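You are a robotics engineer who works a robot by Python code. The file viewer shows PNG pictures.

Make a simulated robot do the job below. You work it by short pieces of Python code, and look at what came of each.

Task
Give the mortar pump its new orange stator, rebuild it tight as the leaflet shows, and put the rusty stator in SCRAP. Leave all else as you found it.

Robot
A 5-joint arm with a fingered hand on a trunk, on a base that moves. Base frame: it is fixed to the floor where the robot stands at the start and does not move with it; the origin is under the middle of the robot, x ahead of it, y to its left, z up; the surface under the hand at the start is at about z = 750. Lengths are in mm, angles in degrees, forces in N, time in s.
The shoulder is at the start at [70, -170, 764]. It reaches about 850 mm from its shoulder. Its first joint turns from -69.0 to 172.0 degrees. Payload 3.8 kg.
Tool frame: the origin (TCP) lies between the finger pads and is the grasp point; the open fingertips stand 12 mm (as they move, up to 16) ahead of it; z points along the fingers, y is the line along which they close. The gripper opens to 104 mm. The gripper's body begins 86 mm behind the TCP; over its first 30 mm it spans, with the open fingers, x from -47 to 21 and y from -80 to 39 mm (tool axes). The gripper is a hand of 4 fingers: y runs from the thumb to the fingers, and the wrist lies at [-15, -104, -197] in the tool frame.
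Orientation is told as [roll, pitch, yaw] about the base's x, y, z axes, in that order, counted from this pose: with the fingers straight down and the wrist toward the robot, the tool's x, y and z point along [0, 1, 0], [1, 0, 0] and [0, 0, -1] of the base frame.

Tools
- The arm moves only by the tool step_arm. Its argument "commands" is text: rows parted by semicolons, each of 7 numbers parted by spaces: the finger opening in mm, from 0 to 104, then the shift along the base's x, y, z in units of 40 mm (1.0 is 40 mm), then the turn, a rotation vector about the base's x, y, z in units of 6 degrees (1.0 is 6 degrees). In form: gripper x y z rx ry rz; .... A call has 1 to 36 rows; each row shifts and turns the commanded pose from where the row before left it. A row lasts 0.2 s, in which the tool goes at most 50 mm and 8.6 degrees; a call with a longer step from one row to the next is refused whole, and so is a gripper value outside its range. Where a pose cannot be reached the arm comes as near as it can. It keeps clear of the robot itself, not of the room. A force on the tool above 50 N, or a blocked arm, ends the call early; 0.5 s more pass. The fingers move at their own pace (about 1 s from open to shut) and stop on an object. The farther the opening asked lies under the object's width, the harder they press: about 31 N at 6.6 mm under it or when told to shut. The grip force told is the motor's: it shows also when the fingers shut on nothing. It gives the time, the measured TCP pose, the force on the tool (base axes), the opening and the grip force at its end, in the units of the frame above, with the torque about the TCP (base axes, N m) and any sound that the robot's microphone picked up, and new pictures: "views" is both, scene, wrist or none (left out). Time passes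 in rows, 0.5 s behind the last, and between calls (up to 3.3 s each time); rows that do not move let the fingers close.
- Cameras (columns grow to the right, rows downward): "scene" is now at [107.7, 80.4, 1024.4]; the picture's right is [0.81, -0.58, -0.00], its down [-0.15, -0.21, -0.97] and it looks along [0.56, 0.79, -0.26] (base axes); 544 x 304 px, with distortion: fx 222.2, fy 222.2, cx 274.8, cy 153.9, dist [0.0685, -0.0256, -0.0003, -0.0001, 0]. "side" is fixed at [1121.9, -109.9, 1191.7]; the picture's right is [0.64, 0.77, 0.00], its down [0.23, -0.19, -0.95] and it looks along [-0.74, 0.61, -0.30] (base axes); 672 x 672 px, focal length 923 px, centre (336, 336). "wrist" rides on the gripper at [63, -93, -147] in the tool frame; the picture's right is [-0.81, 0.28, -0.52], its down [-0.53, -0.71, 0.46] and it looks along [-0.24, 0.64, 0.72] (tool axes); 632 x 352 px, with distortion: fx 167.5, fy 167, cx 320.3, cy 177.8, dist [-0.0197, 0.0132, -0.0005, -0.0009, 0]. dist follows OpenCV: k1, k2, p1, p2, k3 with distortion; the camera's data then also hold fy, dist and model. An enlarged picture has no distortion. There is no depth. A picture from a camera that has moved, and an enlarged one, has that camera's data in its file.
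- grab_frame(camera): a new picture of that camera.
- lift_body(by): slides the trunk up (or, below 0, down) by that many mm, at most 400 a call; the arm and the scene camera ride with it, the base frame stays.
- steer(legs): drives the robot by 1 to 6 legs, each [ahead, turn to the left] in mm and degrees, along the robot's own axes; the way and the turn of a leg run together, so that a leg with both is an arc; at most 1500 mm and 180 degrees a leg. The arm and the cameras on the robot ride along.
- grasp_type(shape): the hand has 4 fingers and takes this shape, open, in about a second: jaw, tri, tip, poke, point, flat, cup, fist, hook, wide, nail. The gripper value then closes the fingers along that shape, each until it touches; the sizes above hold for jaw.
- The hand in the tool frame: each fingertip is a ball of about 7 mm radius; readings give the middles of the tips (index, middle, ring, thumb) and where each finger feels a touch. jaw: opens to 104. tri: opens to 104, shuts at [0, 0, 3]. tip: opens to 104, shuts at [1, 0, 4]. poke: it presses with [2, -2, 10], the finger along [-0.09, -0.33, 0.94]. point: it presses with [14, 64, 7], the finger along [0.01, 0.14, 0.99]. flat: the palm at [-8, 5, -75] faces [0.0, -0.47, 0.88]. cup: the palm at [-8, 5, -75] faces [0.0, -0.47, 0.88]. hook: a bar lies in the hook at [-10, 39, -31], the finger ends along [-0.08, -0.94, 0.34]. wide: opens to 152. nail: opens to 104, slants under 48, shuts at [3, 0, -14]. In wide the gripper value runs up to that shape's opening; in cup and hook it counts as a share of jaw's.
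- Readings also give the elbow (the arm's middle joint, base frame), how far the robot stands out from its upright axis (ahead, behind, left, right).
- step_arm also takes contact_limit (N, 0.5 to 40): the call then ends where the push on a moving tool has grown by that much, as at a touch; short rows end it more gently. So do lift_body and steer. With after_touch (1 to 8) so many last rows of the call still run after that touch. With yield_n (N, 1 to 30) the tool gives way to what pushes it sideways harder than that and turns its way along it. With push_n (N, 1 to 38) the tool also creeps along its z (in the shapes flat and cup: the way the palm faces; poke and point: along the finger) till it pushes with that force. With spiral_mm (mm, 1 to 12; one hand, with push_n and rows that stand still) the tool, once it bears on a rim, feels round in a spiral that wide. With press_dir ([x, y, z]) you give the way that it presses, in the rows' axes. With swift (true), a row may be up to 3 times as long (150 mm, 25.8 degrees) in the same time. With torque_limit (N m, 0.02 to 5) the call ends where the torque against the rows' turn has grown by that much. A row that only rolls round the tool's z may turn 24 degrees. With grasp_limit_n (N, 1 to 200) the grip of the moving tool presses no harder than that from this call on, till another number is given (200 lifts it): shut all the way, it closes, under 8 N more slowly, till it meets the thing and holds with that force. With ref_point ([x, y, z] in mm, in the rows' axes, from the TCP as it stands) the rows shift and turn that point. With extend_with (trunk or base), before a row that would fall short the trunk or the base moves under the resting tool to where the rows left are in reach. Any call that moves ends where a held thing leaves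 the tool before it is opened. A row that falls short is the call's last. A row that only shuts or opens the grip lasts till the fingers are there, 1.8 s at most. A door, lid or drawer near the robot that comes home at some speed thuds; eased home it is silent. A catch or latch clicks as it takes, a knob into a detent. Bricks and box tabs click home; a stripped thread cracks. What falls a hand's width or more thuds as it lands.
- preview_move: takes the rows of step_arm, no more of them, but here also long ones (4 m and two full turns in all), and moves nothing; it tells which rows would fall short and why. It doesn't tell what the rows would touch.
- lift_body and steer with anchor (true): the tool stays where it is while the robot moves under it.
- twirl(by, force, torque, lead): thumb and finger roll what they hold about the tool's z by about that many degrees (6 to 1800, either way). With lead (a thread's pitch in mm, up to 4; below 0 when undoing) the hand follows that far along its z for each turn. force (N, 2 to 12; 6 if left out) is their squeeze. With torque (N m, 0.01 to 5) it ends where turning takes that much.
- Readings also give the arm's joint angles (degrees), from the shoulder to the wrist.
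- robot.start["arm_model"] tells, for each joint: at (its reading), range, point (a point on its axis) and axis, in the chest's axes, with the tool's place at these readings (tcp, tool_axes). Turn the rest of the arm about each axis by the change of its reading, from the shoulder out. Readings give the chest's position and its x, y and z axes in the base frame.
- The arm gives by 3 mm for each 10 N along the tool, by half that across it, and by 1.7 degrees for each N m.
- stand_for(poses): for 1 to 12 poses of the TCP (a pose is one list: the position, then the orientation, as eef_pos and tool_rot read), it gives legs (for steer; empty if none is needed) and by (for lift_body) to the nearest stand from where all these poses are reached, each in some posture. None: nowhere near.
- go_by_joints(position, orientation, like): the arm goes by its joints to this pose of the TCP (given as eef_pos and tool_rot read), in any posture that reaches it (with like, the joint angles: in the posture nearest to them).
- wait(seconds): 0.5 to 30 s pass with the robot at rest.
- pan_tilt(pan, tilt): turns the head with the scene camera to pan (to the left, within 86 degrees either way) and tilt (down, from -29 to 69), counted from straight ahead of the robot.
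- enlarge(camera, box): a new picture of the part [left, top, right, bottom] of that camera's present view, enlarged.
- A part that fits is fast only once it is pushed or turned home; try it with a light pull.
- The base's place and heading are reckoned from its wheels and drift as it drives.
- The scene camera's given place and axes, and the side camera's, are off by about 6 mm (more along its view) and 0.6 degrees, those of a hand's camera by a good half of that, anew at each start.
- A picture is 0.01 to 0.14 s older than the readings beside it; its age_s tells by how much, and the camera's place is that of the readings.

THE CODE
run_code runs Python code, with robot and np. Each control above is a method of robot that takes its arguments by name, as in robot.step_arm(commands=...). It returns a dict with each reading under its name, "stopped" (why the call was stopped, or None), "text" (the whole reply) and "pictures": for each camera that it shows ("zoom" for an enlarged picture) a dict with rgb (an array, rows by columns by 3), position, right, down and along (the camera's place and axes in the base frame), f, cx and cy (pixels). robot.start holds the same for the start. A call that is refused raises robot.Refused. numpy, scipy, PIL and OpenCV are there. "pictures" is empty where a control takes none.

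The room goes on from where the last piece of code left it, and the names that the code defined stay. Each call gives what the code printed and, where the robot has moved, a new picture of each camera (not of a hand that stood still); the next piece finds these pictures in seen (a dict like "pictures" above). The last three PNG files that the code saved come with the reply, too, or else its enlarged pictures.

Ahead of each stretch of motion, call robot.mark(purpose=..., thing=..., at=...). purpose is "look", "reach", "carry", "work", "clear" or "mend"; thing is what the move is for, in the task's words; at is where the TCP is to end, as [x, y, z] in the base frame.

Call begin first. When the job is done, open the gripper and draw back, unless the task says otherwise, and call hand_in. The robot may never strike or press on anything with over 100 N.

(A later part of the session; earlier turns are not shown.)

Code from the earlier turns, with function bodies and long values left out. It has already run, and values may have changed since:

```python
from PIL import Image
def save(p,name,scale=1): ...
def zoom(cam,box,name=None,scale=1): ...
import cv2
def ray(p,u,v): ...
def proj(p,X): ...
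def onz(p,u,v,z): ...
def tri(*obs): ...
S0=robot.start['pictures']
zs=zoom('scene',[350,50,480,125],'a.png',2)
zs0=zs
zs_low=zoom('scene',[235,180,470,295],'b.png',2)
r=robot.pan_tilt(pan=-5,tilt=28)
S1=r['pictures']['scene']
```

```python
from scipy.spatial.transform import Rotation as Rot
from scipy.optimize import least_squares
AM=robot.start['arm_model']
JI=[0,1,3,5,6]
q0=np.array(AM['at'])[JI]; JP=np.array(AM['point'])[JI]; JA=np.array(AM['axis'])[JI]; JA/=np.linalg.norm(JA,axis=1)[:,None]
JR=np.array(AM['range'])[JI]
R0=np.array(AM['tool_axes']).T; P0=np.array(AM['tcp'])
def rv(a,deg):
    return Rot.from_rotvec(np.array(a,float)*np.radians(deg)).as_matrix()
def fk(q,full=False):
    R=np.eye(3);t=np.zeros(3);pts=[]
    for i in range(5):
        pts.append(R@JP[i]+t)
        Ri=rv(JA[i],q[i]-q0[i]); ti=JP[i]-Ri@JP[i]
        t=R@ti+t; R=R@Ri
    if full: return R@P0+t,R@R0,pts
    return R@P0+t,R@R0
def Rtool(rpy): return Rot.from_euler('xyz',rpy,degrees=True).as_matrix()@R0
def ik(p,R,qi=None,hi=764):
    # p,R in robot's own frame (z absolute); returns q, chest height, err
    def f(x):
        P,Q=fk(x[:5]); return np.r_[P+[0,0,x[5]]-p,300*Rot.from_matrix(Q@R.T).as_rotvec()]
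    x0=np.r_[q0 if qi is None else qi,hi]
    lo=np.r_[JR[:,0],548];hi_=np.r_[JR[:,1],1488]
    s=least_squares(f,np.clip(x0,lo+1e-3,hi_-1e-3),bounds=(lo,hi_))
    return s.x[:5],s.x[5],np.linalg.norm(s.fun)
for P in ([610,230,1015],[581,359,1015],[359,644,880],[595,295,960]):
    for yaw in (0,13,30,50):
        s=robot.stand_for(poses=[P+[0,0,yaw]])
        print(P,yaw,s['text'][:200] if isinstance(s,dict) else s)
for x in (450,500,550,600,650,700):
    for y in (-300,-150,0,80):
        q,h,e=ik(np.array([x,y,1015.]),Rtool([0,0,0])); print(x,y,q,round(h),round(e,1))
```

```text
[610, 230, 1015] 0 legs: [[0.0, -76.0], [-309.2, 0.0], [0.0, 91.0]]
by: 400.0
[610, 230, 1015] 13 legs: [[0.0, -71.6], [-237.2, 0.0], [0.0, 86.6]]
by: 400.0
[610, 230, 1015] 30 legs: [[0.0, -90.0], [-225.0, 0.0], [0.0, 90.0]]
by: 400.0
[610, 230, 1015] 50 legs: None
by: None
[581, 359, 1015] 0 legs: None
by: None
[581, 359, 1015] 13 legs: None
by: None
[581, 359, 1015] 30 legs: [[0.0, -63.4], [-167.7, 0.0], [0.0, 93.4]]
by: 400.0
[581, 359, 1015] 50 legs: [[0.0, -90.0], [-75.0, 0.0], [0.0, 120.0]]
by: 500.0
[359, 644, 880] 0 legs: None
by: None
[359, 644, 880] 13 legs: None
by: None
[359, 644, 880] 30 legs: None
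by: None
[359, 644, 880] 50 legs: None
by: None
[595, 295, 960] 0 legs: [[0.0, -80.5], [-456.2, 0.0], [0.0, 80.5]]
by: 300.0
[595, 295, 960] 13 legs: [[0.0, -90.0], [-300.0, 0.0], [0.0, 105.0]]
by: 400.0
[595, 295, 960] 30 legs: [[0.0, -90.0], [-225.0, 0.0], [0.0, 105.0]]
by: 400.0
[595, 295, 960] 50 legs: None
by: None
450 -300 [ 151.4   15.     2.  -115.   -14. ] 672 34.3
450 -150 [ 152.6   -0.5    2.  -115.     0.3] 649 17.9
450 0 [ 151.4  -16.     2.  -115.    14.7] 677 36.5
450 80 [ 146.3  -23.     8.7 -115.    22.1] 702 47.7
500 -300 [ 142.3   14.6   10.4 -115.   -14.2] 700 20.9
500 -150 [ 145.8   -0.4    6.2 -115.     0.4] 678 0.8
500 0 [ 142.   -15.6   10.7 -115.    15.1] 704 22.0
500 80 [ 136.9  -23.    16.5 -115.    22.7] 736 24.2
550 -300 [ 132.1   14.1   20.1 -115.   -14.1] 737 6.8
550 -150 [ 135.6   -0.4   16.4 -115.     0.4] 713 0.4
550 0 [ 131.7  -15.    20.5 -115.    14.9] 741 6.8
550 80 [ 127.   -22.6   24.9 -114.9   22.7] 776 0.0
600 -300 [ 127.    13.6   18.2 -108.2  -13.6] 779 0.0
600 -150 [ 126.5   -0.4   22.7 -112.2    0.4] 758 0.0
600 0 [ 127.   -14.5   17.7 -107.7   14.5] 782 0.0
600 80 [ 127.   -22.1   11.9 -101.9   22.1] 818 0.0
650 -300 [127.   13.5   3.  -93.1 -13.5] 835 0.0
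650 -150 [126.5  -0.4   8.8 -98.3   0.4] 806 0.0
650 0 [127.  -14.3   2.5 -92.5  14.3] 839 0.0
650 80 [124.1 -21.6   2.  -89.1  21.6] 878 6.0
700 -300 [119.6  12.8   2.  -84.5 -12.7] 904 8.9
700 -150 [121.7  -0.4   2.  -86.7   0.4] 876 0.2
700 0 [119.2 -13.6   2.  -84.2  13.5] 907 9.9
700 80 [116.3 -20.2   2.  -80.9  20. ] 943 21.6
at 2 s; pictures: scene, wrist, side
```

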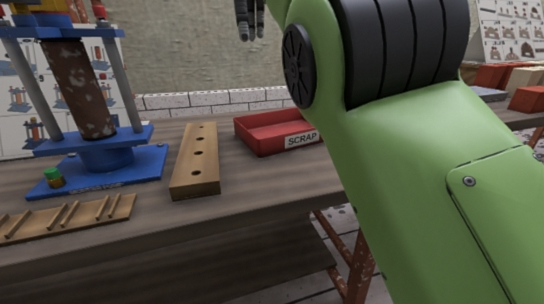

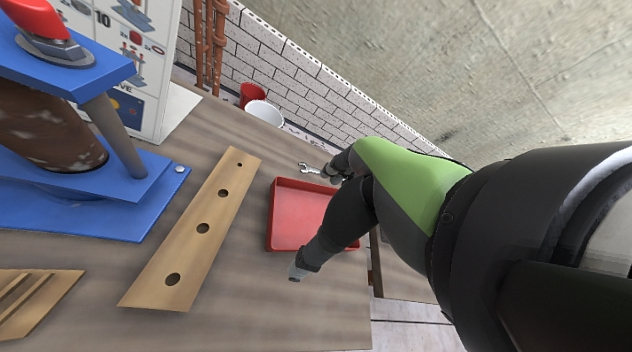

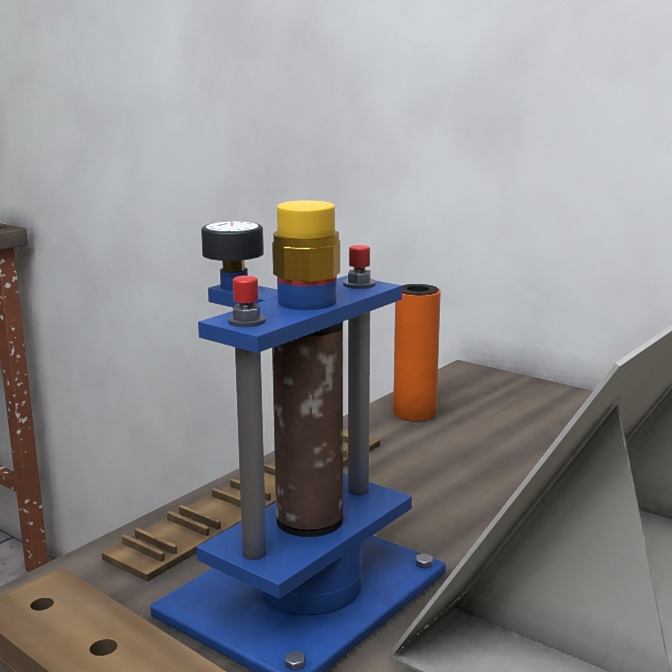

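```python
W0=S0['wrist']; D0=S0['side']; C0=S0['scene']
print('table edge',[onz(C0,*uv,750) for uv in [(175,181),(300,248),(420,302)]],[onz(S1,*uv,750) for uv in [(0,266),(170,228),(340,192)]])
print('table wrist',[onz(W0,*uv,750) for uv in [(371,349),(368,260),(200,88),(320,148)]])
print('table side',[onz(D0,*uv,750) for uv in [(458,361),(590,389),(0,590)]])
print('rack',[onz(zs_low,u/2,v/2,756) for u,v in [(58,166),(135,127),(862,416),(825,524)]])
print('rails',[(onz(zs_low,a/2,b/2,764),onz(zs_low,c/2,d/2,764)) for a,b,c,d in [(101,166,170,132),(148,187,216,149),(226,221,291,179),(283,247,347,201),(376,288,436,236),(433,314,492,257),(543,363,596,299),(584,383,636,313),(703,437,747,357),(753,459,793,375)]])
print('block',[tri((S1,a/2,b/2),(W0,c,d)) for a,b,c,d in [(338,374,117,306),(439,361,187,312),(433,243,262,160),(374,247,230,146),(393,345,173,280)]])
print('tray',[tri((S1,a/2,b/2),(W0,c,d)) for a,b,c,d in [(468,237,276,177),(517,280,268,250)]])
print('tray wrist',[onz(W0,*uv,790) for uv in [(276,177),(270,250),(360,248)]])
print('wrench',onz(W0,303,166,752))
print('stator bottom',onz(C0,233,191,750),onz(D0,415,413,750))
print('leaflet',onz(C0,286,168,750),onz(W0,160,146,750),onz(D0,396,655,750), tri((C0,311,95),(C0,311,95)) if 0 else '')
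for dz in (0.25,0.5,1,2,3):
    print(dz,robot.preview_move(commands=f'104 0 0 {dz} 0 0 0')['text'])
    print(-dz,robot.preview_move(commands=f'104 0 0 {-dz} 0 0 0')['text'])
```

```text
table edge [array([242.3, 824.7, 750. ]), array([352. , 341.7, 750. ]), array([412.7, 168.8, 750. ])] [array([359.3, 307.6, 750. ]), array([401.6, 123.6, 750. ]), array([ 461.8, -155.5,  750. ])]
table wrist [array([ 501.9, -332.1,  750. ]), array([ 687.5, -299.7,  750. ]), array([890.6, 356.9, 750. ]), array([978.3, -25.1, 750. ])]
table side [array([250.1, 838.3, 750. ]), array([442.3, 891. , 750. ]), array([414.1, 103.2, 750. ])]
rack [array([343.9, 527.4, 756. ]), array([401.1, 542.1, 756. ]), array([487.1, 199.5, 756. ]), array([426.6, 184.7, 756. ])]
rails [(array([354.6, 501.4, 764. ]), array([404.5, 512.3, 764. ])), (array([362.3, 469.9, 764. ]), array([413. , 482.1, 764. ])), (array([374.3, 423.2, 764. ]), array([424.1, 435.3, 764. ])), (array([381.6, 391.7, 764. ]), array([431.9, 403.8, 764. ])), (array([393. , 346.3, 764. ]), array([443. , 358.5, 764. ])), (array([398.9, 320.8, 764. ]), array([450. , 333.1, 764. ])), (array([409.7, 277.2, 764. ]), array([460.1, 289. , 764. ])), (array([412.5, 261.8, 764. ]), array([464.9, 274.3, 764. ])), (array([421.8, 222.5, 764. ]), array([474.3, 235. , 764. ])), (array([425.6, 207.7, 764. ]), array([478.1, 220.1, 764. ]))]
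block [(array([456.7, 134.7, 784.2]), [0.9, 0.9]), (array([468.9,  58.3, 783.2]), [0.4, 0.4]), (array([768.8, 105.2, 783.7]), [0.5, 0.5]), (array([752.6, 181.5, 785.6]), [0.1, 0.1]), (array([495.8, 101. , 784.9]), [0.4, 0.4])]
tray [(array([734.6,  52.9, 802.7]), [1.8, 1.8]), (array([583.7,  -8.2, 803.7]), [3.8, 3.8])]
tray wrist [array([742.7,  54.2, 790. ]), array([587.9, -10.8, 790. ]), array([ 688. , -231.1,  790. ])]
wrench [856.4   0.7 752. ]
stator bottom [359.6 642.3 750. ] [353.9 650.4 750. ]
leaflet [616.6 716.5 750. ] [684.7 286.9 750. ] [691.7 303.  750. ] 
0.25 would fall short: row 1 (row 1: the arm is stretched; short by 9.0 mm and 0.0 degrees; no clear posture reaches the last pose from here; with extend_with the robot looks for a place from which the rows are in reach)
fingertips at the last pose, as now bent (base frame): [[656.0, 8.0, 1005.0], [657.0, -9.0, 1004.0], [657.0, -26.0, 1008.0], [539.0, 2.0, 1006.0]]
-0.25 would fall short: row 1 (row 1: the arm is stretched; short by 8.0 mm and 0.0 degrees; no clear posture reaches the last pose from here; with extend_with the robot looks for a place from which the rows are in reach)
fingertips at the last pose, as now bent (base frame): [[656.0, 8.0, 985.0], [657.0, -9.0, 984.0], [657.0, -26.0, 988.0], [539.0, 2.0, 986.0]]
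0.5 would fall short: row 1 (row 1: the arm is stretched; short by 19.0 mm and 0.0 degrees; no clear posture reaches the last pose from here; with extend_with the robot looks for a place from which the rows are in reach)
fingertips at the last pose, as now bent (base frame): [[656.0, 8.0, 1015.0], [657.0, -9.0, 1014.0], [657.0, -26.0, 1018.0], [539.0, 2.0, 1016.0]]
-0.5 would fall short: row 1 (row 1: the arm is stretched; short by 18.0 mm and 0.0 degrees; no clear posture reaches the last pose from here; with extend_with the robot looks for a place from which the rows are in reach)
fingertips at the last pose, as now bent (base frame): [[656.0, 8.0, 975.0], [657.0, -9.0, 974.0], [657.0, -26.0, 978.0], [539.0, 2.0, 976.0]]
1 would fall short: row 1 (row 1: the arm is stretched; short by 39.0 mm and 0.0 degrees; no clear posture reaches the last pose from here; with extend_with the robot looks for a place from which the rows are in reach)
fingertips at the last pose, as now bent (base frame): [[656.0, 8.0, 1035.0], [657.0, -9.0, 1034.0], [657.0, -26.0, 1038.0], [539.0, 2.0, 1036.0]]
-1 would fall short: row 1 (row 1: the arm is stretched; short by 38.0 mm and 0.0 degrees; no clear posture reaches the last pose from here; with extend_with the robot looks for a place from which the rows are in reach)
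fingertips at the last pose, as now bent (base frame): [[656.0, 8.0, 955.0], [657.0, -9.0, 954.0], [657.0, -26.0, 958.0], [539.0, 2.0, 956.0]]
2 would fall short: row 1 (row 1: the arm is stretched; short by 79.0 mm and 0.0 degrees; no clear posture reaches the last pose from here; with extend_with the robot looks for a place from which the rows are in reach)
fingertips at the last pose, as now bent (base frame): [[656.0, 8.0, 1075.0], [657.0, -9.0, 1074.0], [657.0, -26.0, 1078.0], [539.0, 2.0, 1076.0]]
-2 would fall short: row 1 (row 1: the arm is stretched; short by 78.0 mm and 0.0 degrees; no clear posture reaches the last pose from here; with extend_with the robot looks for a place from which the rows are in reach)
fingertips at the last pose, as now bent (base frame): [[656.0, 8.0, 915.0], [657.0, -9.0, 914.0], [657.0, -26.0, 918.0], [539.0, 2.0, 916.0]]
3 would fall short: row 1 (row 1: the arm is stretched; short by 119.0 mm and 0.0 degrees; no clear posture reaches the last pose from here; with extend_with the robot looks for a place from which the rows are in reach)
fingertips at the last pose, as now bent (base frame): [[656.0, 8.0, 1115.0], [657.0, -9.0, 1114.0], [657.0, -26.0, 1118.0], [539.0, 2.0, 1116.0]]
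-3 would fall short: row 1 (row 1: the arm is stretched; short by 118.0 mm and 0.0 degrees; no clear posture reaches the last pose from here; with extend_with the robot looks for a place from which the rows are in reach)
fingertips at the last pose, as now bent (base frame): [[656.0, 8.0, 875.0], [657.0, -9.0, 874.0], [657.0, -26.0, 878.0], [539.0, 2.0, 876.0]]
at 2 s; pictures: scene, wrist, side
```

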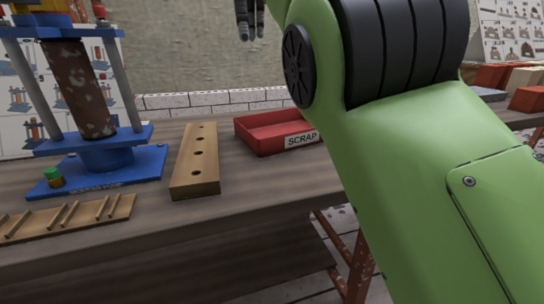

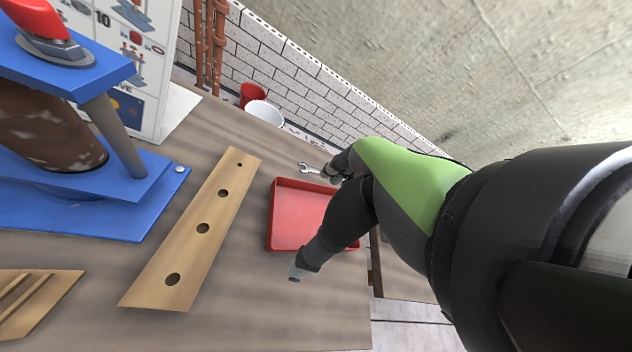

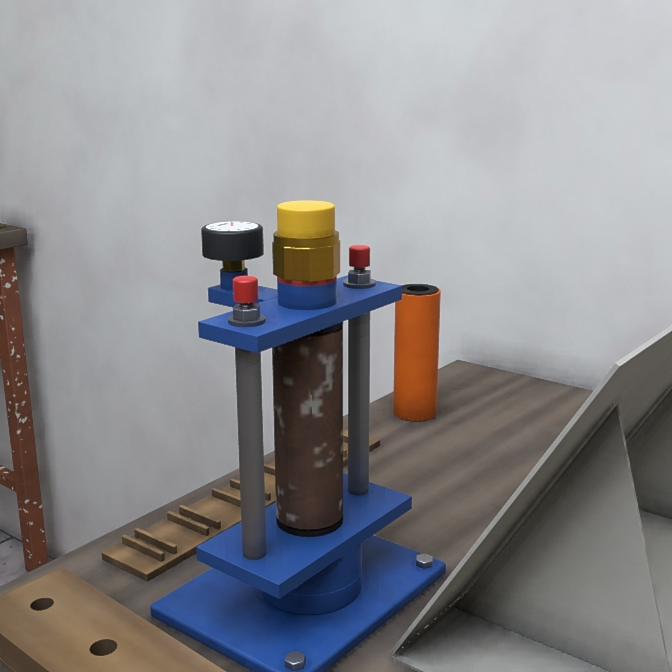

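```python
def ikz(p,qi=None,zdir=(0,0,-1)):
    # p in chest frame; tool z along zdir, yaw free
    zdir=np.array(zdir,float)
    def f(x):
        P,Q=fk(x); return np.r_[P-p,300*(Q[:,2]-zdir)]
    best=None
    inits=[qi] if qi is not None else [[60,0,60,-60,0],[100,0,40,-100,0],[30,0,90,-60,0]]
    for x0 in inits:
        s=least_squares(f,np.clip(x0,JR[:,0]+1e-3,JR[:,1]-1e-3),bounds=(JR[:,0],JR[:,1]))
        e=np.linalg.norm(s.fun)
        if best is None or e<best[1]: best=(s.x,e)
        if e<0.05: break
    q,e=best; Q=fk(q)[1]
    yaw=np.degrees(np.arctan2(Q[1,1],Q[0,1]))
    return q,yaw,e
for dz in (100,0,-100,-200,-300,-400):
    print('dz',dz,'  y:',list(range(-450,151,75)))
    for x in (400,450,500,550,600,650,700,750):
        row=[]
        for y in range(-450,151,75):
            q,yaw,e=ikz(np.array([x,y,dz],float),[60,0,60,-60,0])
            row.append(f'{yaw:5.0f}' if e<0.5 else '    .')
        print(x,' '.join(row))
```

```text
dz 100   y: [-450, -375, -300, -225, -150, -75, 0, 75, 150]
400     .     .     .     .     .     .     .     .     .
450     .     .     .     .     .     .     .     .     .
500     .     .     .     .     .     .     .     .     .
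550     .     .     .     .     .     .     .     .     .
600   -24     .     .     .     .     .     .     .     .
650   -13   -16     .     .     .     .    12    15     .
700     .     .    -8    -4     0     5     7     .     .
750     .     .     .     .     .     .     .     .     .
dz 0   y: [-450, -375, -300, -225, -150, -75, 0, 75, 150]
400     .     .     .     .     .     .     .     .     .
450     .     .     .     .     .     .     .     .     .
500     .     .     .     .     .     .     .     .     .
550     .     .     .     .     .     .     .     .     .
600     .     .     .     .     .     .     .     .     .
650   -32   -27     .     .     .     .    19    26     .
700   -22   -21   -15    -8     0     8    15    20     .
750     .     .   -10    -6     0     6     .     .     .
dz -100   y: [-450, -375, -300, -225, -150, -75, 0, 75, 150]
400     .     .     .     .     .     .     .     .     .
450     .     .     .     .     .     .     .     .     .
500     .     .     .     .     .     .     .     .     .
550     .     .     .     .     .     .     .     .     .
600   -49     .     .     .     .     .     .     .     .
650   -41   -33   -23   -12     1    13    24    33     .
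700   -33   -28   -19   -10     1    11    20    27     .
750     .   -21   -15    -8     1     9    15    18     .
dz -200   y: [-450, -375, -300, -225, -150, -75, 0, 75, 150]
400     .     .     .     .     .     .     .     .     .
450     .     .     .     .     .     .     .     .     .
500     .     .     .     .     .     .     .     .     .
550   -64     .     .     .     .     .     .     .     .
600   -54   -43   -29   -14     1    16    30     .     .
650   -46   -37   -25   -12     1    14    26    36     .
700   -38   -31   -21   -11     1    12    22    30     .
750     .   -25   -18    -9     1    10    18    23     .
dz -300   y: [-450, -375, -300, -225, -150, -75, 0, 75, 150]
400     .     .     .     .     .    24     .     .     .
450     .     .   -41   -19     1    22     .     .     .
500   -75   -56   -37   -18     1    20    39     .     .
550   -64   -49   -32   -16     1    18    34     .     .
600   -54   -42   -29   -14     1    16    30     .     .
650   -46   -37   -25   -12     1    14    26    37     .
700   -39   -31   -22   -11     1    12    22    31     .
750     .   -25   -18    -9     1    10    18     .     .
dz -400   y: [-450, -375, -300, -225, -150, -75, 0, 75, 150]
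400   -98   -61   -36   -17     1    19     .     .     .
450   -78   -55   -34   -16     1    18     .     .     .
500   -67   -49   -31   -15     1    17    33     .     .
550   -58   -43   -29   -14     1    16    30     .     .
600   -50   -39   -26   -13     1    14    27    39     .
650   -44   -34   -23   -11     1    13    24    34     .
700   -36   -30   -20   -10     1    11    21    29     .
750     .     .   -17    -9     1     9     .     .     .
at 2 s; pictures: none, as the robot has not moved
```

```python
import time
DR=zoom('side',[190,245,302,357],'a.png',1.5)
DL=zoom('side',[303,210,415,322],'b.png',1.5)
DG=zoom('side',[195,190,345,340],'c.png',1.5)
for z in (DR,DL,DG): print(z['f'],z['cx'],z['cy'],z['rgb'].shape)
```

```text
5538.9 876.0 546.0 (672, 672, 3)
5538.9 198.0 756.0 (672, 672, 3)
4135.7 631.7 654.1 (672, 672, 3)
at 2 s; pictures: a.png, b.png, c.png
```

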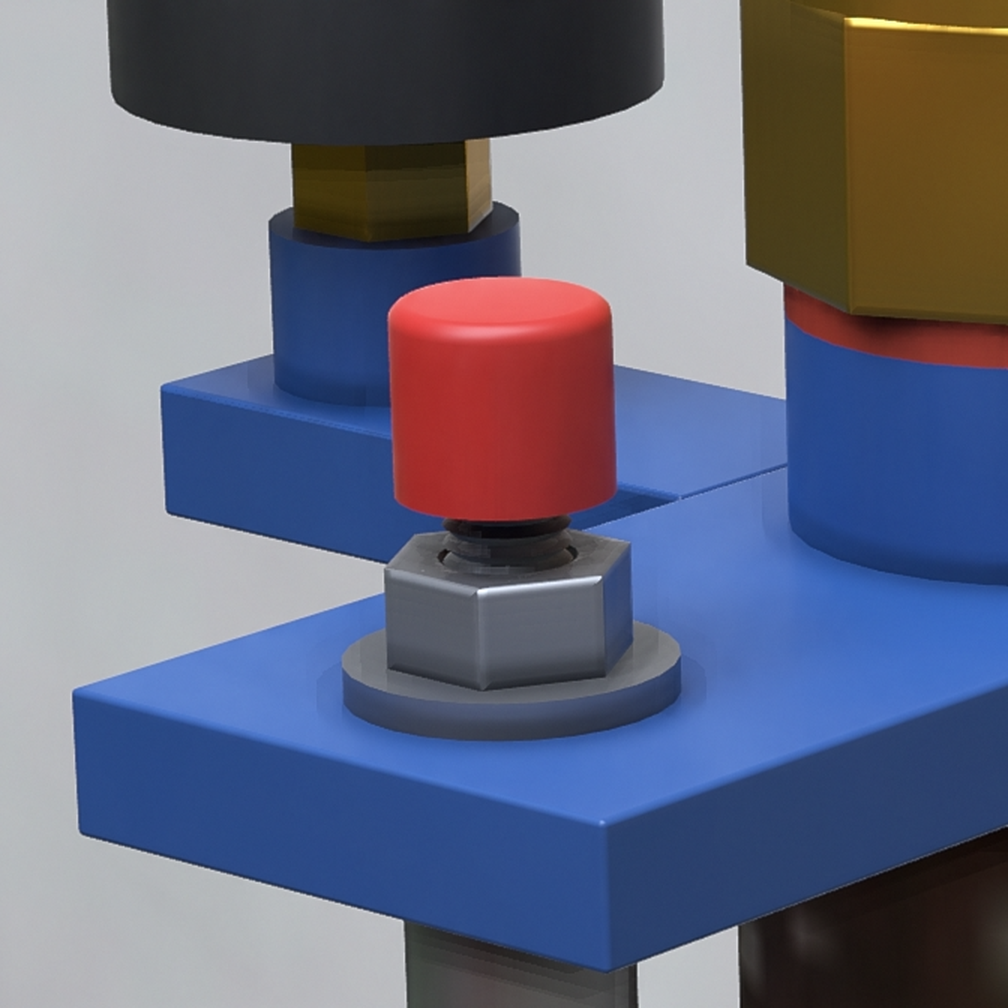

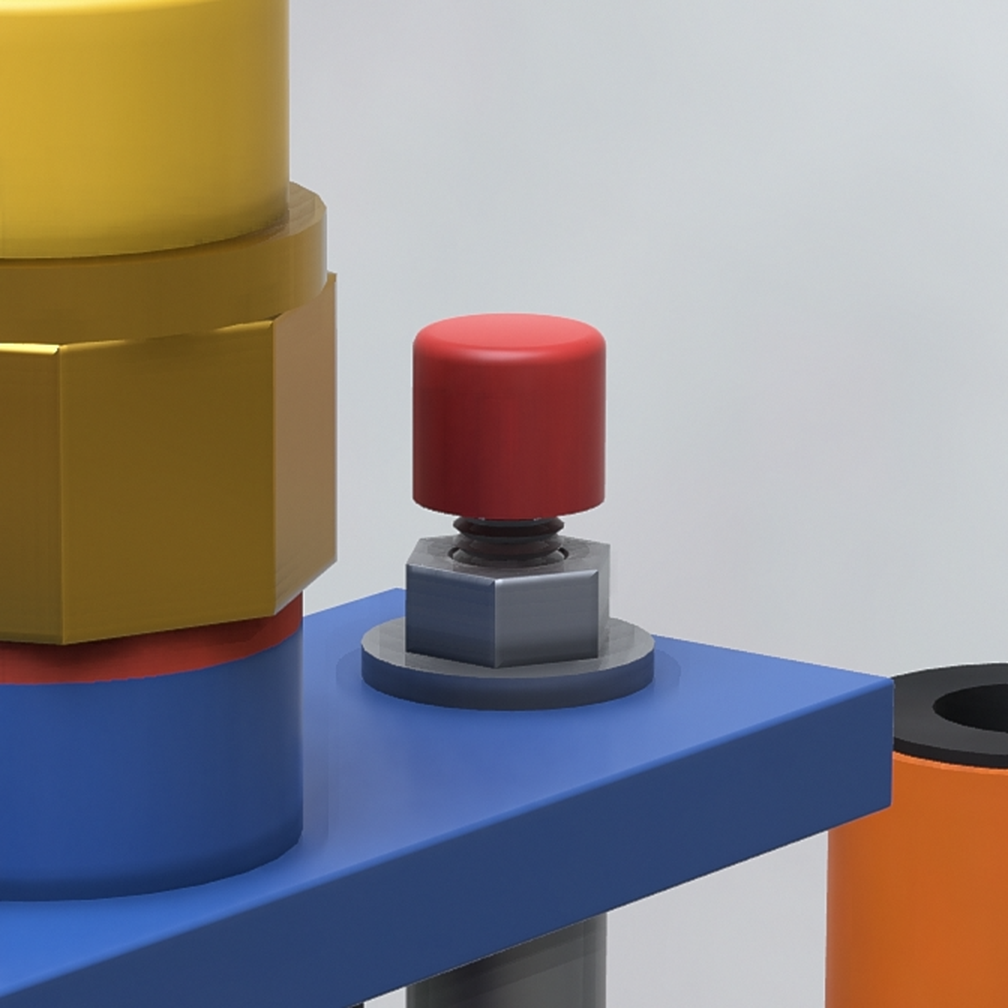

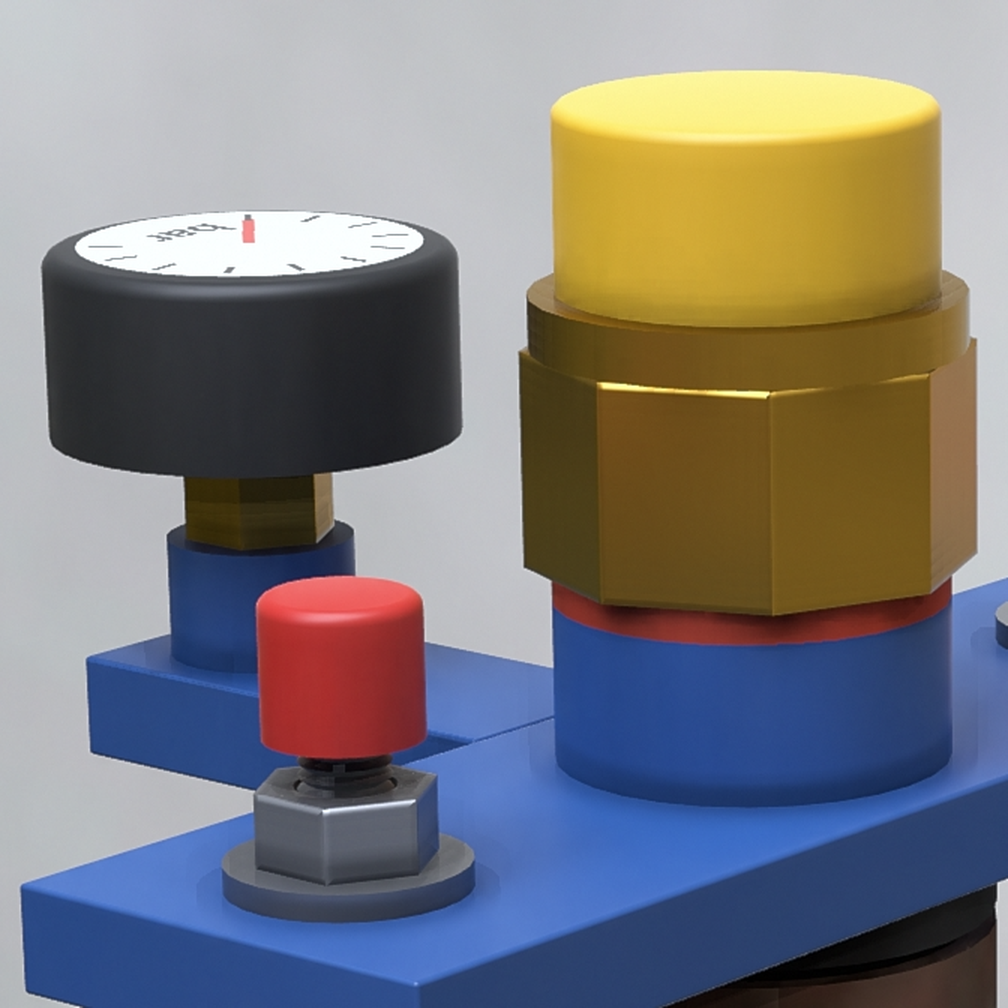

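```python
def T2(a,sa,ua,b,sb,ub): return tri((a,ua[0]/sa,ua[1]/sa),(b,ub[0]/sb,ub[1]/sb))
capR=T2(DR,1.5,(499,303),zs0,2,(914,281)); capL=T2(DL,1.5,(509,335),zs0,2,(270,294))
gau=T2(DG,1.5,(249,243),zs0,2,(494,190)); yel=T2(DG,1.5,(745,103),zs0,2,(591,94))
print(capR,capL,gau,yel)
def zat(p,s,u,v,xy):
    o,d=ray(p,u/s,v/s); t=((np.array(xy[:2])-o[:2])@d[:2])/(d[:2]@d[:2]); return o+t*d
def wid(p,s,du,X): return du/s/p['f']*((np.array(X)-p['position'])@p['along'])
cR=capR[0];cL=capL[0]
print('cap d',wid(DR,1.5,223,cR),'washer',wid(DR,1.5,339,cR),'nut',wid(DR,1.5,247,cR),'rod',wid(DR,1.5,130,cR),'sleeve',wid(DR,1.5,232,cR))
for n,uv in dict(captop=(499,303),capbot=(505,492),nuttop=(508,556),wtop=(511,657),wbot=(512,694)).items(): print(n,zat(DR,1.5,*uv,cR))
print('gauge d',wid(DG,1.5,416,gau[0]),'yellow',wid(DG,1.5,389,yel[0]),'coupl',wid(DG,1.5,442,yel[0]),wid(DG,1.5,457,yel[0]))
for n,uv in dict(top=(745,103),ctop=(747,290),otop=(748,345),obot=(750,560),fl=(753,755)).items(): print(n,zat(DG,1.5,*uv,yel[0]))
print('gauge bottom',zat(DG,1.5,256,433,gau[0]))
print('rod dist',np.linalg.norm(cR-cL),np.degrees(np.arctan2(*(cL-cR)[[0,1]]*[-1,1])),'gauge dist',np.linalg.norm((gau[0]-yel[0])[:2]))
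zf=zat(DR,1.5,512,694,cR)[2]
print('flange corners',[onz(DR,u/1.5,v/1.5,zf) for u,v in [(73,692),(603,823),(162,386),(680,497)]],[onz(DL,u/1.5,v/1.5,zf) for u,v in [(396,589),(893,682)]])
print('stator',wid(D0,1,68,yel[0]),zat(D0,1,310,519,yel[0]),zat(D0,1,310,524,yel[0]))
```

```text
(array([ 611.6,  230.2, 1039.3]), [0.4, 0.4]) (array([ 581.1,  359.1, 1038.8]), [0.1, 0.1]) (array([ 522.9,  278.4, 1056.7]), [0.2, 0.2]) (array([ 596.2,  294.4, 1081.4]), [0.5, 0.5])
cap d 16.849179161537407 washer 25.613774599825927 nut 18.66254373497641 rod 9.82239143946127 sleeve 17.529190876577033
captop [ 611.6  230.2 1039.6]
capbot [ 611.6  230.3 1024.8]
nuttop [ 611.6  230.3 1019.8]
wtop [ 611.6  230.3 1011.8]
wbot [ 611.6  230.3 1008.8]
gauge d 48.077838534485174 yellow 41.71477546551759 coupl 47.39827957778606 49.006818477484686
top [ 596.2  294.5 1080.9]
ctop [ 596.3  294.5 1060.6]
otop [ 596.3  294.5 1054.5]
obot [ 596.3  294.5 1030.6]
fl [ 596.3  294.6 1008.4]
gauge bottom [ 523.   278.4 1034.5]
rod dist 132.44547468313587 13.281126246222703 gauge dist 75.05302932877206
flange corners [array([ 589.8,  204.6, 1008.8]), array([ 643.1,  216.9, 1008.8]), array([ 514.3,  259.6, 1008.8]), array([ 573.1,  273.3, 1008.8])] [array([ 552.4,  370.4, 1008.8]), array([ 606.5,  382.2, 1008.8])]
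stator 48.999732914740484 [596.8 295.1 827.9] [596.7 295.1 823.4]
at 2 s; pictures: none, as the robot has not moved
```

```python
def show(r,keys=('stopped','time_s','eef_pos','tool_rot','wrist_force','moment','width','grip_force','joint angles','robot x, y, heading','chest position')):
    print({k:r.get(k) for k in keys})
    extra={k:v for k,v in r.items() if k not in keys and k not in ('text','pictures','shape','elbow','trunk travel left (down, up)','stands out','chest axes','head pan, tilt')}
    if extra: print('   ',extra)
robot.mark(purpose='reach',thing='red cap on the right tie rod',at=[612,230,1032])
r=robot.lift_body(by=400); show(r)
r=robot.lift_body(by=136); show(r)
r=robot.steer(legs=[[0,42]]); show(r)
r=robot.pan_tilt(pan=-12,tilt=50); print(r['text']); LAST=r
```

```text
{'stopped': None, 'time_s': 6.7, 'eef_pos': [599.0, 2.4, 1397.2], 'tool_rot': [0.0, 0.0, 0.0], 'wrist_force': [-0.2, -0.4, 0.3], 'moment': [0.04, 0.02, -0.01], 'width': 103.5, 'grip_force': 0.0, 'joint angles': [127.1, -14.7, 0.0, 17.8, 0.0, -107.9, 14.7], 'robot x, y, heading': [-0.0, 2.6, -0.1], 'chest position': [0.4, 0.2, 1162.6]}
    {'fingertips': [[5.6, 58.2, 3.2], [-11.5, 58.3, 4.4], [-27.9, 58.9, -0.3], [-0.3, -58.5, 2.3]]}
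{'stopped': None, 'time_s': 8.8, 'eef_pos': [599.2, 2.7, 1532.3], 'tool_rot': [0.0, -0.1, 0.0], 'wrist_force': [0.1, 0.2, 0.3], 'moment': [0.01, 0.0, -0.01], 'width': 103.5, 'grip_force': 0.0, 'joint angles': [127.4, -14.8, 0.0, 17.4, 0.0, -107.6, 14.8], 'robot x, y, heading': [-0.0, 2.6, -0.1], 'chest position': [-0.2, -0.9, 1297.4]}
    {'fingertips': [[5.6, 58.2, 3.2], [-11.5, 58.3, 4.4], [-27.9, 58.9, -0.3], [-0.3, -58.5, 2.3]]}
{'stopped': None, 'time_s': 11.3, 'eef_pos': [435.8, 412.0, 1533.0], 'tool_rot': [0.1, -0.1, 43.0], 'wrist_force': [-0.4, 0.6, -0.3], 'moment': [-0.01, 0.0, 0.0], 'width': 103.5, 'grip_force': 0.1, 'joint angles': [127.5, -14.7, 0.0, 17.3, 0.0, -107.5, 14.7], 'robot x, y, heading': [1.0, -3.2, 43.2], 'chest position': [0.3, -1.2, 1297.5]}
    {'fingertips': [[5.6, 58.2, 3.2], [-11.5, 58.3, 4.4], [-27.9, 58.9, -0.3], [-0.3, -58.5, 2.3]]}
time_s: 12.6
eef_pos: [436.0, 412.1, 1532.9]
tool_rot: [0.1, -0.1, 43.0]
wrist_force: [0.2, -0.2, 0.6]
moment: [-0.02, 0.0, 0.01]
width: 103.5
grip_force: 0.1
shape: jaw
fingertips: [[5.6, 58.2, 3.2], [-11.5, 58.3, 4.4], [-27.9, 58.9, -0.3], [-0.3, -58.5, 2.3]]
joint angles: [127.4, -14.6, 0.0, 17.4, 0.0, -107.6, 14.7]
elbow: [284.8, 151.7, 1517.1]
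trunk travel left (down, up): [-751.0, 189.0]
robot x, y, heading: [1.0, -3.2, 43.1]
stands out: [675.0, 272.0, 309.0, 309.0]
chest position: [-0.2, -0.7, 1297.5]
chest axes: [[0.7297, 0.6837, -0.0001], [-0.6837, 0.7297, 0.0], [0.0001, 0.0, 1.0]]
head pan, tilt: [-12.0, 49.9]
at 13 s; pictures: scene, wrist, side
```

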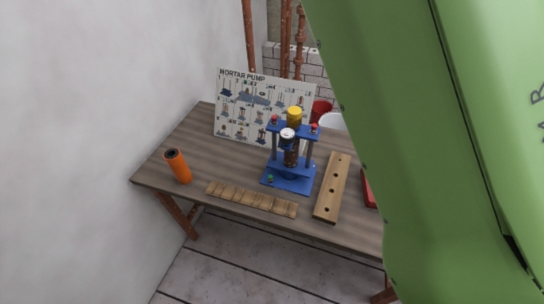

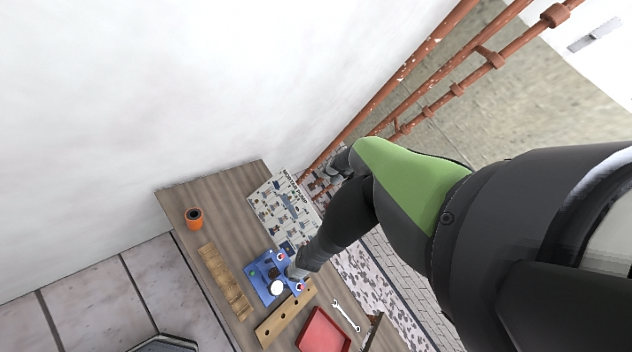

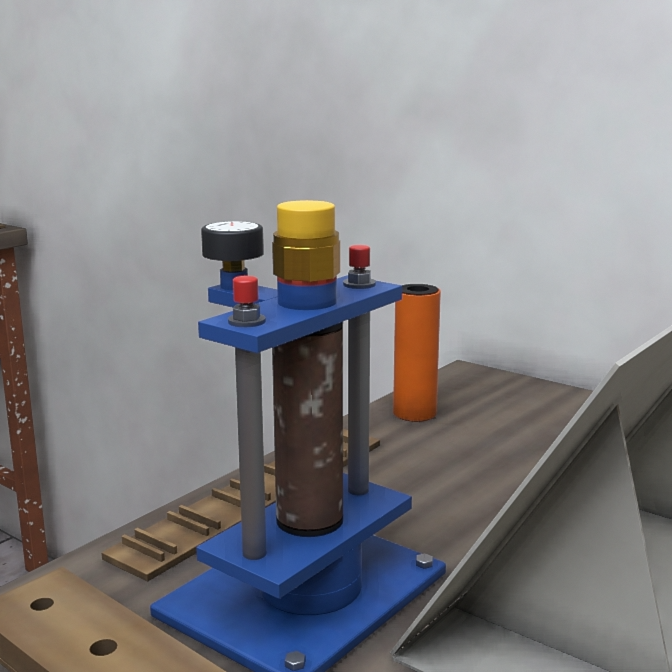

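```python
S2=seen['scene']
A=zoom('scene',[210,60,325,150],'a.png',2)
B=zoom('scene',[248,100,338,151],'b.png',2)
Cc=zoom('scene',[200,145,360,235],'c.png',2)
for X in (cR,cL,gau[0],yel[0]): print(proj(B,X)*2)
print(seen['scene']['position'])
```

```text
[835.6 277.9]
[339.4 175. ]
[505.2 368.1]
[595.9  94.8]
[ 105.8   75.9 1502.2]
at 13 s; pictures: a.png, b.png, c.png
```

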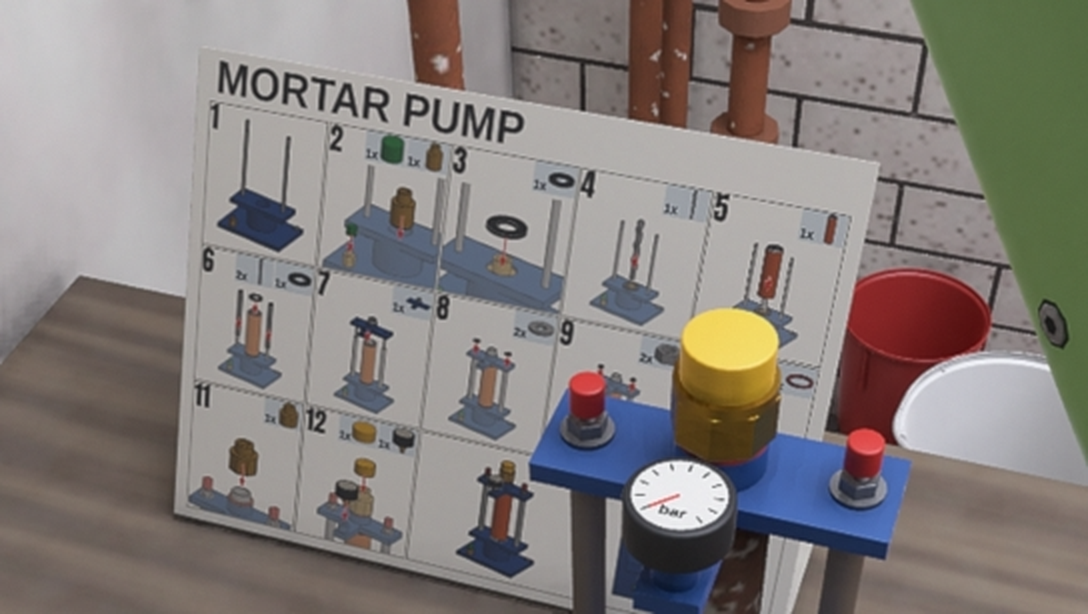

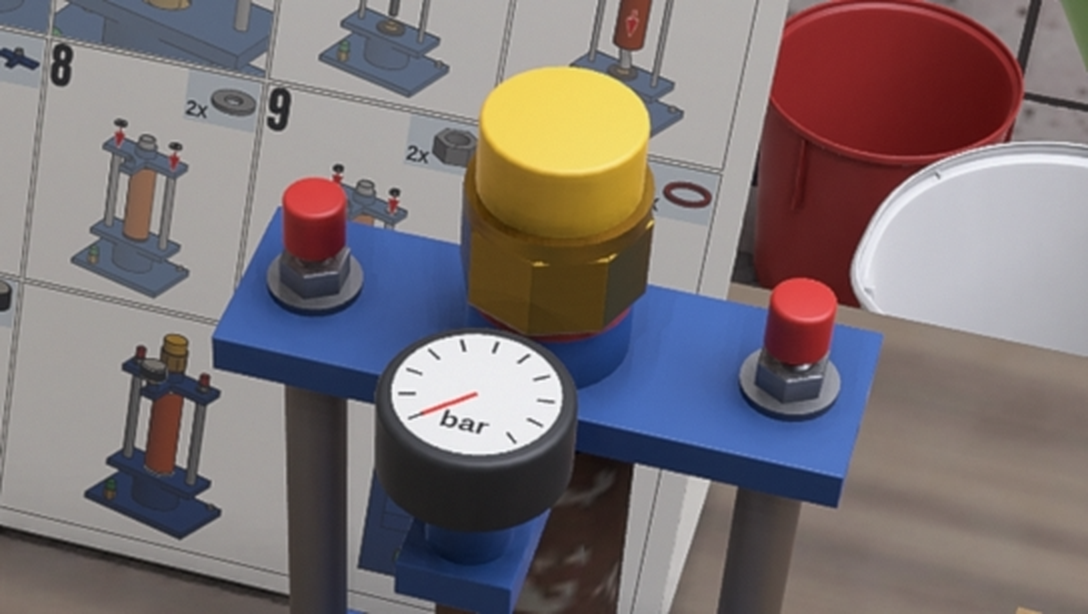

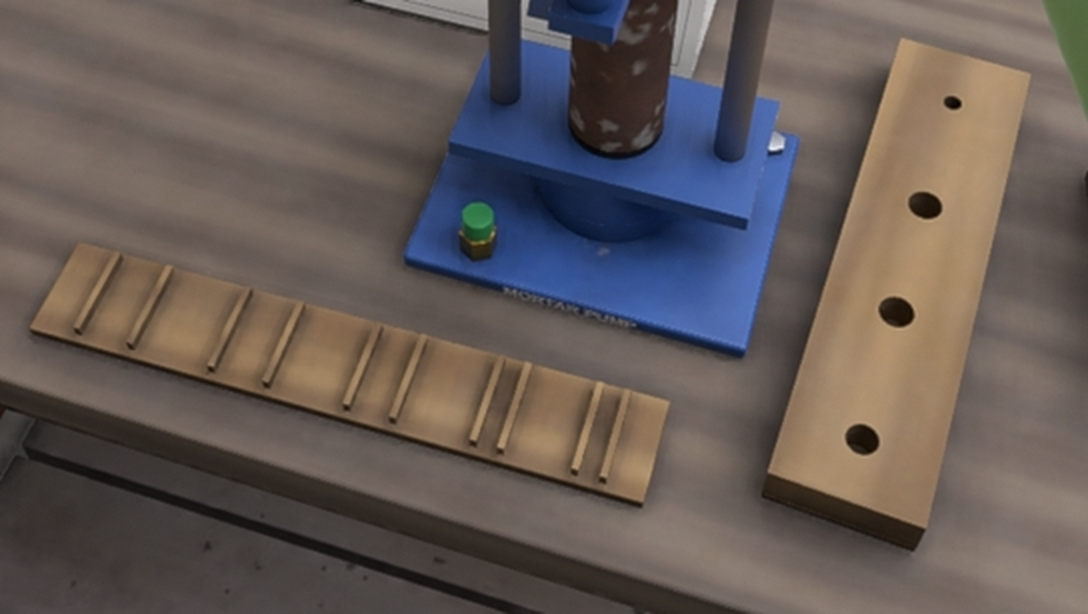

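```python
print(onz(B,803/2,301/2,1039.3),onz(B,315/2,199/2,1039),onz(B,564/2,125/2,1081),onz(B,476/2,395/2,1056.7))
print(T2(B,2,(803,301),DR,1.5,(499,303)),T2(B,2,(315,199),DL,1.5,(509,335)))
def chest(r=None):
    r=r or LAST
    A=np.array(r['chest axes']).T; return np.array(r['chest position']),A
def qnow(r=None): return np.array((r or LAST)['joint angles'])[JI]
def Rnow(r=None): return Rtool((r or LAST)['tool_rot'])
def Pnow(r=None): return np.array((r or LAST)['eef_pos'])
c,Ac=chest(); P,Q=fk(qnow()); print('model',c+Ac@P,Pnow(),Rot.from_matrix(Ac@Q@R0.T).as_euler('xyz',degrees=True))
def solve(Pw,qi=(50,0,70,-70,0),zdir=(0,0,-1),r=None):
    c,Ac=chest(r); q,yaw,e=ikz(Ac.T@(np.array(Pw,float)-c),list(qi),Ac.T@np.array(zdir,float))
    Rw=Ac@fk(q)[1]
    return q,Rw,e
def rpy(R): return Rot.from_matrix(R@R0.T).as_euler('xyz',degrees=True)
for Pw in ([605,232,1100],[605,232,1080],[605,232,1030],[605,232,1010],[575,360,1100],[575,360,1010],[590,296,1150],[590,296,1100],[590,296,950],[700,135,790],[450,221,770],[421,340,770],[403,413,770],[550,100,820]):
    q,Rw,e=solve(Pw); print(Pw,q,rpy(Rw),round(e,2))
```

```text
[ 599.4  233.7 1039.3] [ 569.4  359.5 1039. ] [ 582.4  296.  1081. ] [ 511.4  279.9 1056.7]
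(array([ 602.9,  235.3, 1036.7]), [0.8, 0.8]) (array([ 574.4,  363.3, 1035.9]), [1.8, 1.8])
model [ 435.7  409.6 1532.9] [ 436.   412.1 1532.9] [ 0.  -0.2 43. ]
[605, 232, 1100] [  43.1   10.9  104.5 -111.9   13.3] [ 0. -0. 25.] 0.0
[605, 232, 1080] [  40.5   10.9  104.4 -109.2   13.8] [ 0. -0. 25.] 0.0
[605, 232, 1030] [  34.4   10.7  103.  -101.8   14.8] [ 0.  -0.  25.2] 0.0
[605, 232, 1010] [ 32.2  10.6 102.1 -98.7  15. ] [ 0.  -0.  25.4] 0.0
[575, 360, 1100] [  50.8   -2.5   87.2 -101.1   -2.7] [ 0.  -0.  47.2] 0.0
[575, 360, 1010] [ 41.6  -2.5  84.7 -89.3  -3.1] [ 0.  -0.  47.2] 0.0
[590, 296, 1150] [  53.1    3.7   96.4 -112.6    3.7] [ 0.  -0.  37.2] 0.0
[590, 296, 1100] [  46.6    3.7   97.1 -106.9    4.2] [ 0.  -0.  37.1] 0.0
[590, 296, 950] [ 31.3   3.4  90.4 -84.8   4.9] [ 0.  -0.  37.4] 0.0
[700, 135, 790] [ 24.5  19.6  63.4 -56.3  30.4] [0.  0.  9.6] 0.0
[450, 221, 770] [ -1.4  -1.1  99.3 -60.9  -1.8] [ 0.  -0.  44.5] 0.0
[421, 340, 770] [ 10.8 -11.9  83.  -58.6 -19.7] [ 0.  -0.  61.4] 0.0
[403, 413, 770] [ 20.3 -16.4  67.5 -54.5 -26.2] [ 0.  -0.  70.4] 0.0
[550, 100, 820] [ -1.8  19.8 106.5 -72.6  34.3] [ 0.   0.  15.2] 0.0
at 13 s; pictures: none, as the robot has not moved
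```

```python
def q7(q): return [float(q[0]),float(q[1]),0.0,float(q[2]),0.0,float(q[3]),float(q[4])]
r=robot.grasp_type(shape='tip'); show(r); LAST=r
Pw=[603,234,1095]
q,Rw,e=solve(Pw)
r=robot.go_by_joints(position=Pw,orientation=[float(a) for a in rpy(Rw)],like=q7(q)); LAST=r; print(r['text'])
c,Ac=chest(); P,Q=fk(qnow()); print('model',c+Ac@P,Pnow(),rpy(Ac@Q))
```

```text
{'stopped': None, 'time_s': 13.5, 'eef_pos': [435.8, 412.1, 1533.0], 'tool_rot': [0.1, -0.1, 43.0], 'wrist_force': [-1.2, 0.4, -0.6], 'moment': [0.03, -0.01, -0.04], 'width': 97.9, 'grip_force': 0.1, 'joint angles': [127.4, -14.6, 0.0, 17.3, 0.0, -107.5, 14.7], 'robot x, y, heading': [1.0, -3.2, 43.1], 'chest position': [-0.2, -0.8, 1297.5]}
    {'fingertips': [[0.1, 58.0, 2.1], [-8.6, -3.3, -43.6], [-25.0, -7.0, -49.6], [-0.3, -58.5, 2.3]]}
time_s: 18.1
eef_pos: [603.1, 234.3, 1094.6]
tool_rot: [0.1, -0.2, 25.4]
wrist_force: [-0.3, -0.4, 0.0]
moment: [-0.01, 0.02, 0.02]
width: 97.8
grip_force: 0.1
shape: tip
fingertips: [[0.1, 58.0, 2.1], [-8.9, -4.1, -46.9], [-25.3, -7.7, -54.3], [0.0, -60.0, 1.8]]
joint angles: [42.1, 10.6, 0.0, 105.1, 0.0, -111.1, 13.2]
elbow: [388.5, 45.6, 1071.4]
trunk travel left (down, up): [-751.0, 189.0]
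robot x, y, heading: [1.0, -3.2, 43.1]
stands out: [666.0, 272.0, 309.0, 309.0]
chest position: [-0.1, -0.9, 1297.5]
chest axes: [[0.7297, 0.6838, 0.0], [-0.6838, 0.7297, 0.0002], [0.0001, -0.0001, 1.0]]
head pan, tilt: [-12.0, 50.0]
model [ 602.5  233.4 1094.9] [ 603.1  234.3 1094.6] [ 0.1 -0.3 25.4]
at 18 s; pictures: scene, wrist, side
```

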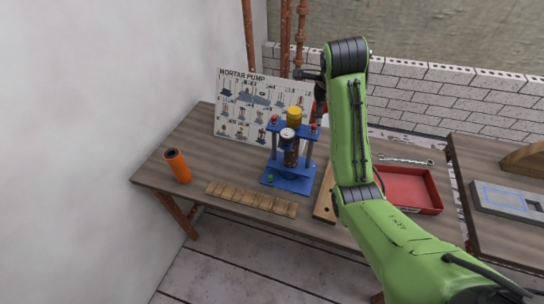

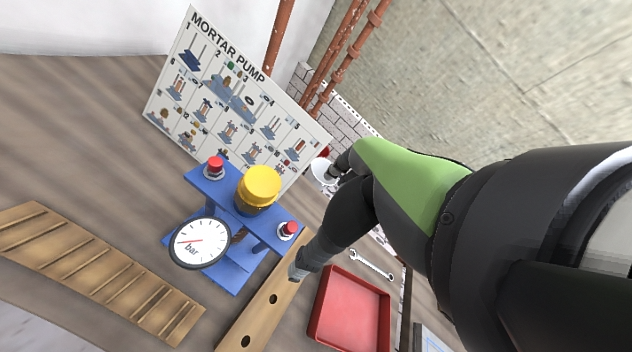

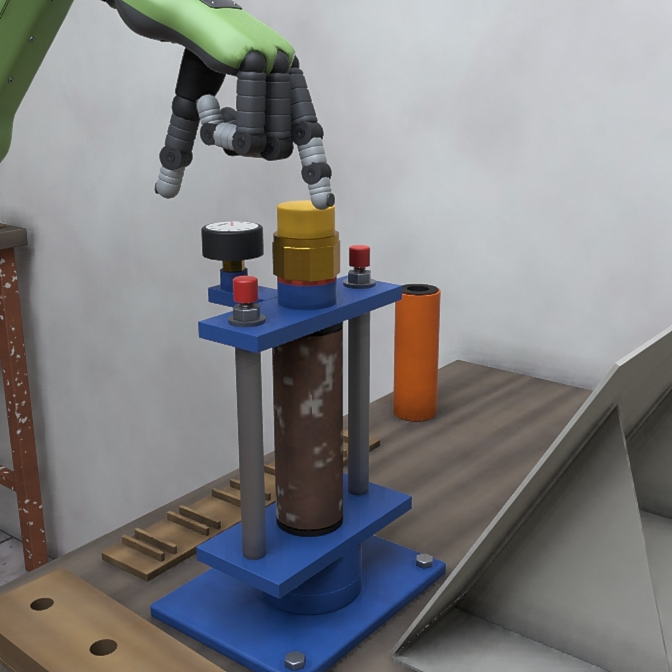

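```python
def tips(r=None):
    r=r or LAST
    return [Pnow(r)+Rnow(r)@np.array(t) for t in r['fingertips']]
from PIL import ImageDraw
def overlay(p,name,scale=1.5,balls=(),pts=(),rings=()):
    im=Image.fromarray(p['rgb']).resize((int(p['rgb'].shape[1]*scale),int(p['rgb'].shape[0]*scale)),Image.LANCZOS); d=ImageDraw.Draw(im)
    f=lambda X:(proj(p,X)+0.5)*scale-0.5
    for X,rad in balls:
        u=f(X); rr=rad*p['f']*scale/((np.array(X)-p['position'])@p['along']); d.ellipse([u[0]-rr,u[1]-rr,u[0]+rr,u[1]+rr],outline=(0,255,0))
    for X in pts:
        u=f(X); d.line([u[0]-6,u[1],u[0]+6,u[1]],fill=(0,255,255)); d.line([u[0],u[1]-6,u[0],u[1]+6],fill=(0,255,255))
    for X,rad in rings:
        P=[tuple(f(np.array(X)+rad*np.array([np.cos(a),np.sin(a),0]))) for a in np.linspace(0,2*np.pi,61)]; d.line(P,fill=(255,0,255))
    im.save(name)
OBS=[]
tp=tips(); print(tp)
Z1=zoom('side',[140,90,350,300]); overlay(Z1,'a.png',1.5,balls=[(t,7) for t in tp])
Z2=zoom('wrist',[160,140,400,290]); overlay(Z2,'b.png',2,balls=[(t,7) for t in tp])
Z3=zoom('scene',[262,85,352,136]); overlay(Z3,'c.png',2,balls=[(t,7) for t in tp])
R1=LAST
```

```text
[array([ 655.5,  259.3, 1092.7]), array([ 603.1,  224.4, 1141.5]), array([ 606.9,  208. , 1148.8]), array([ 548.9,  208.6, 1092.6])]
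at 22 s; pictures: a.png, b.png, c.png
```

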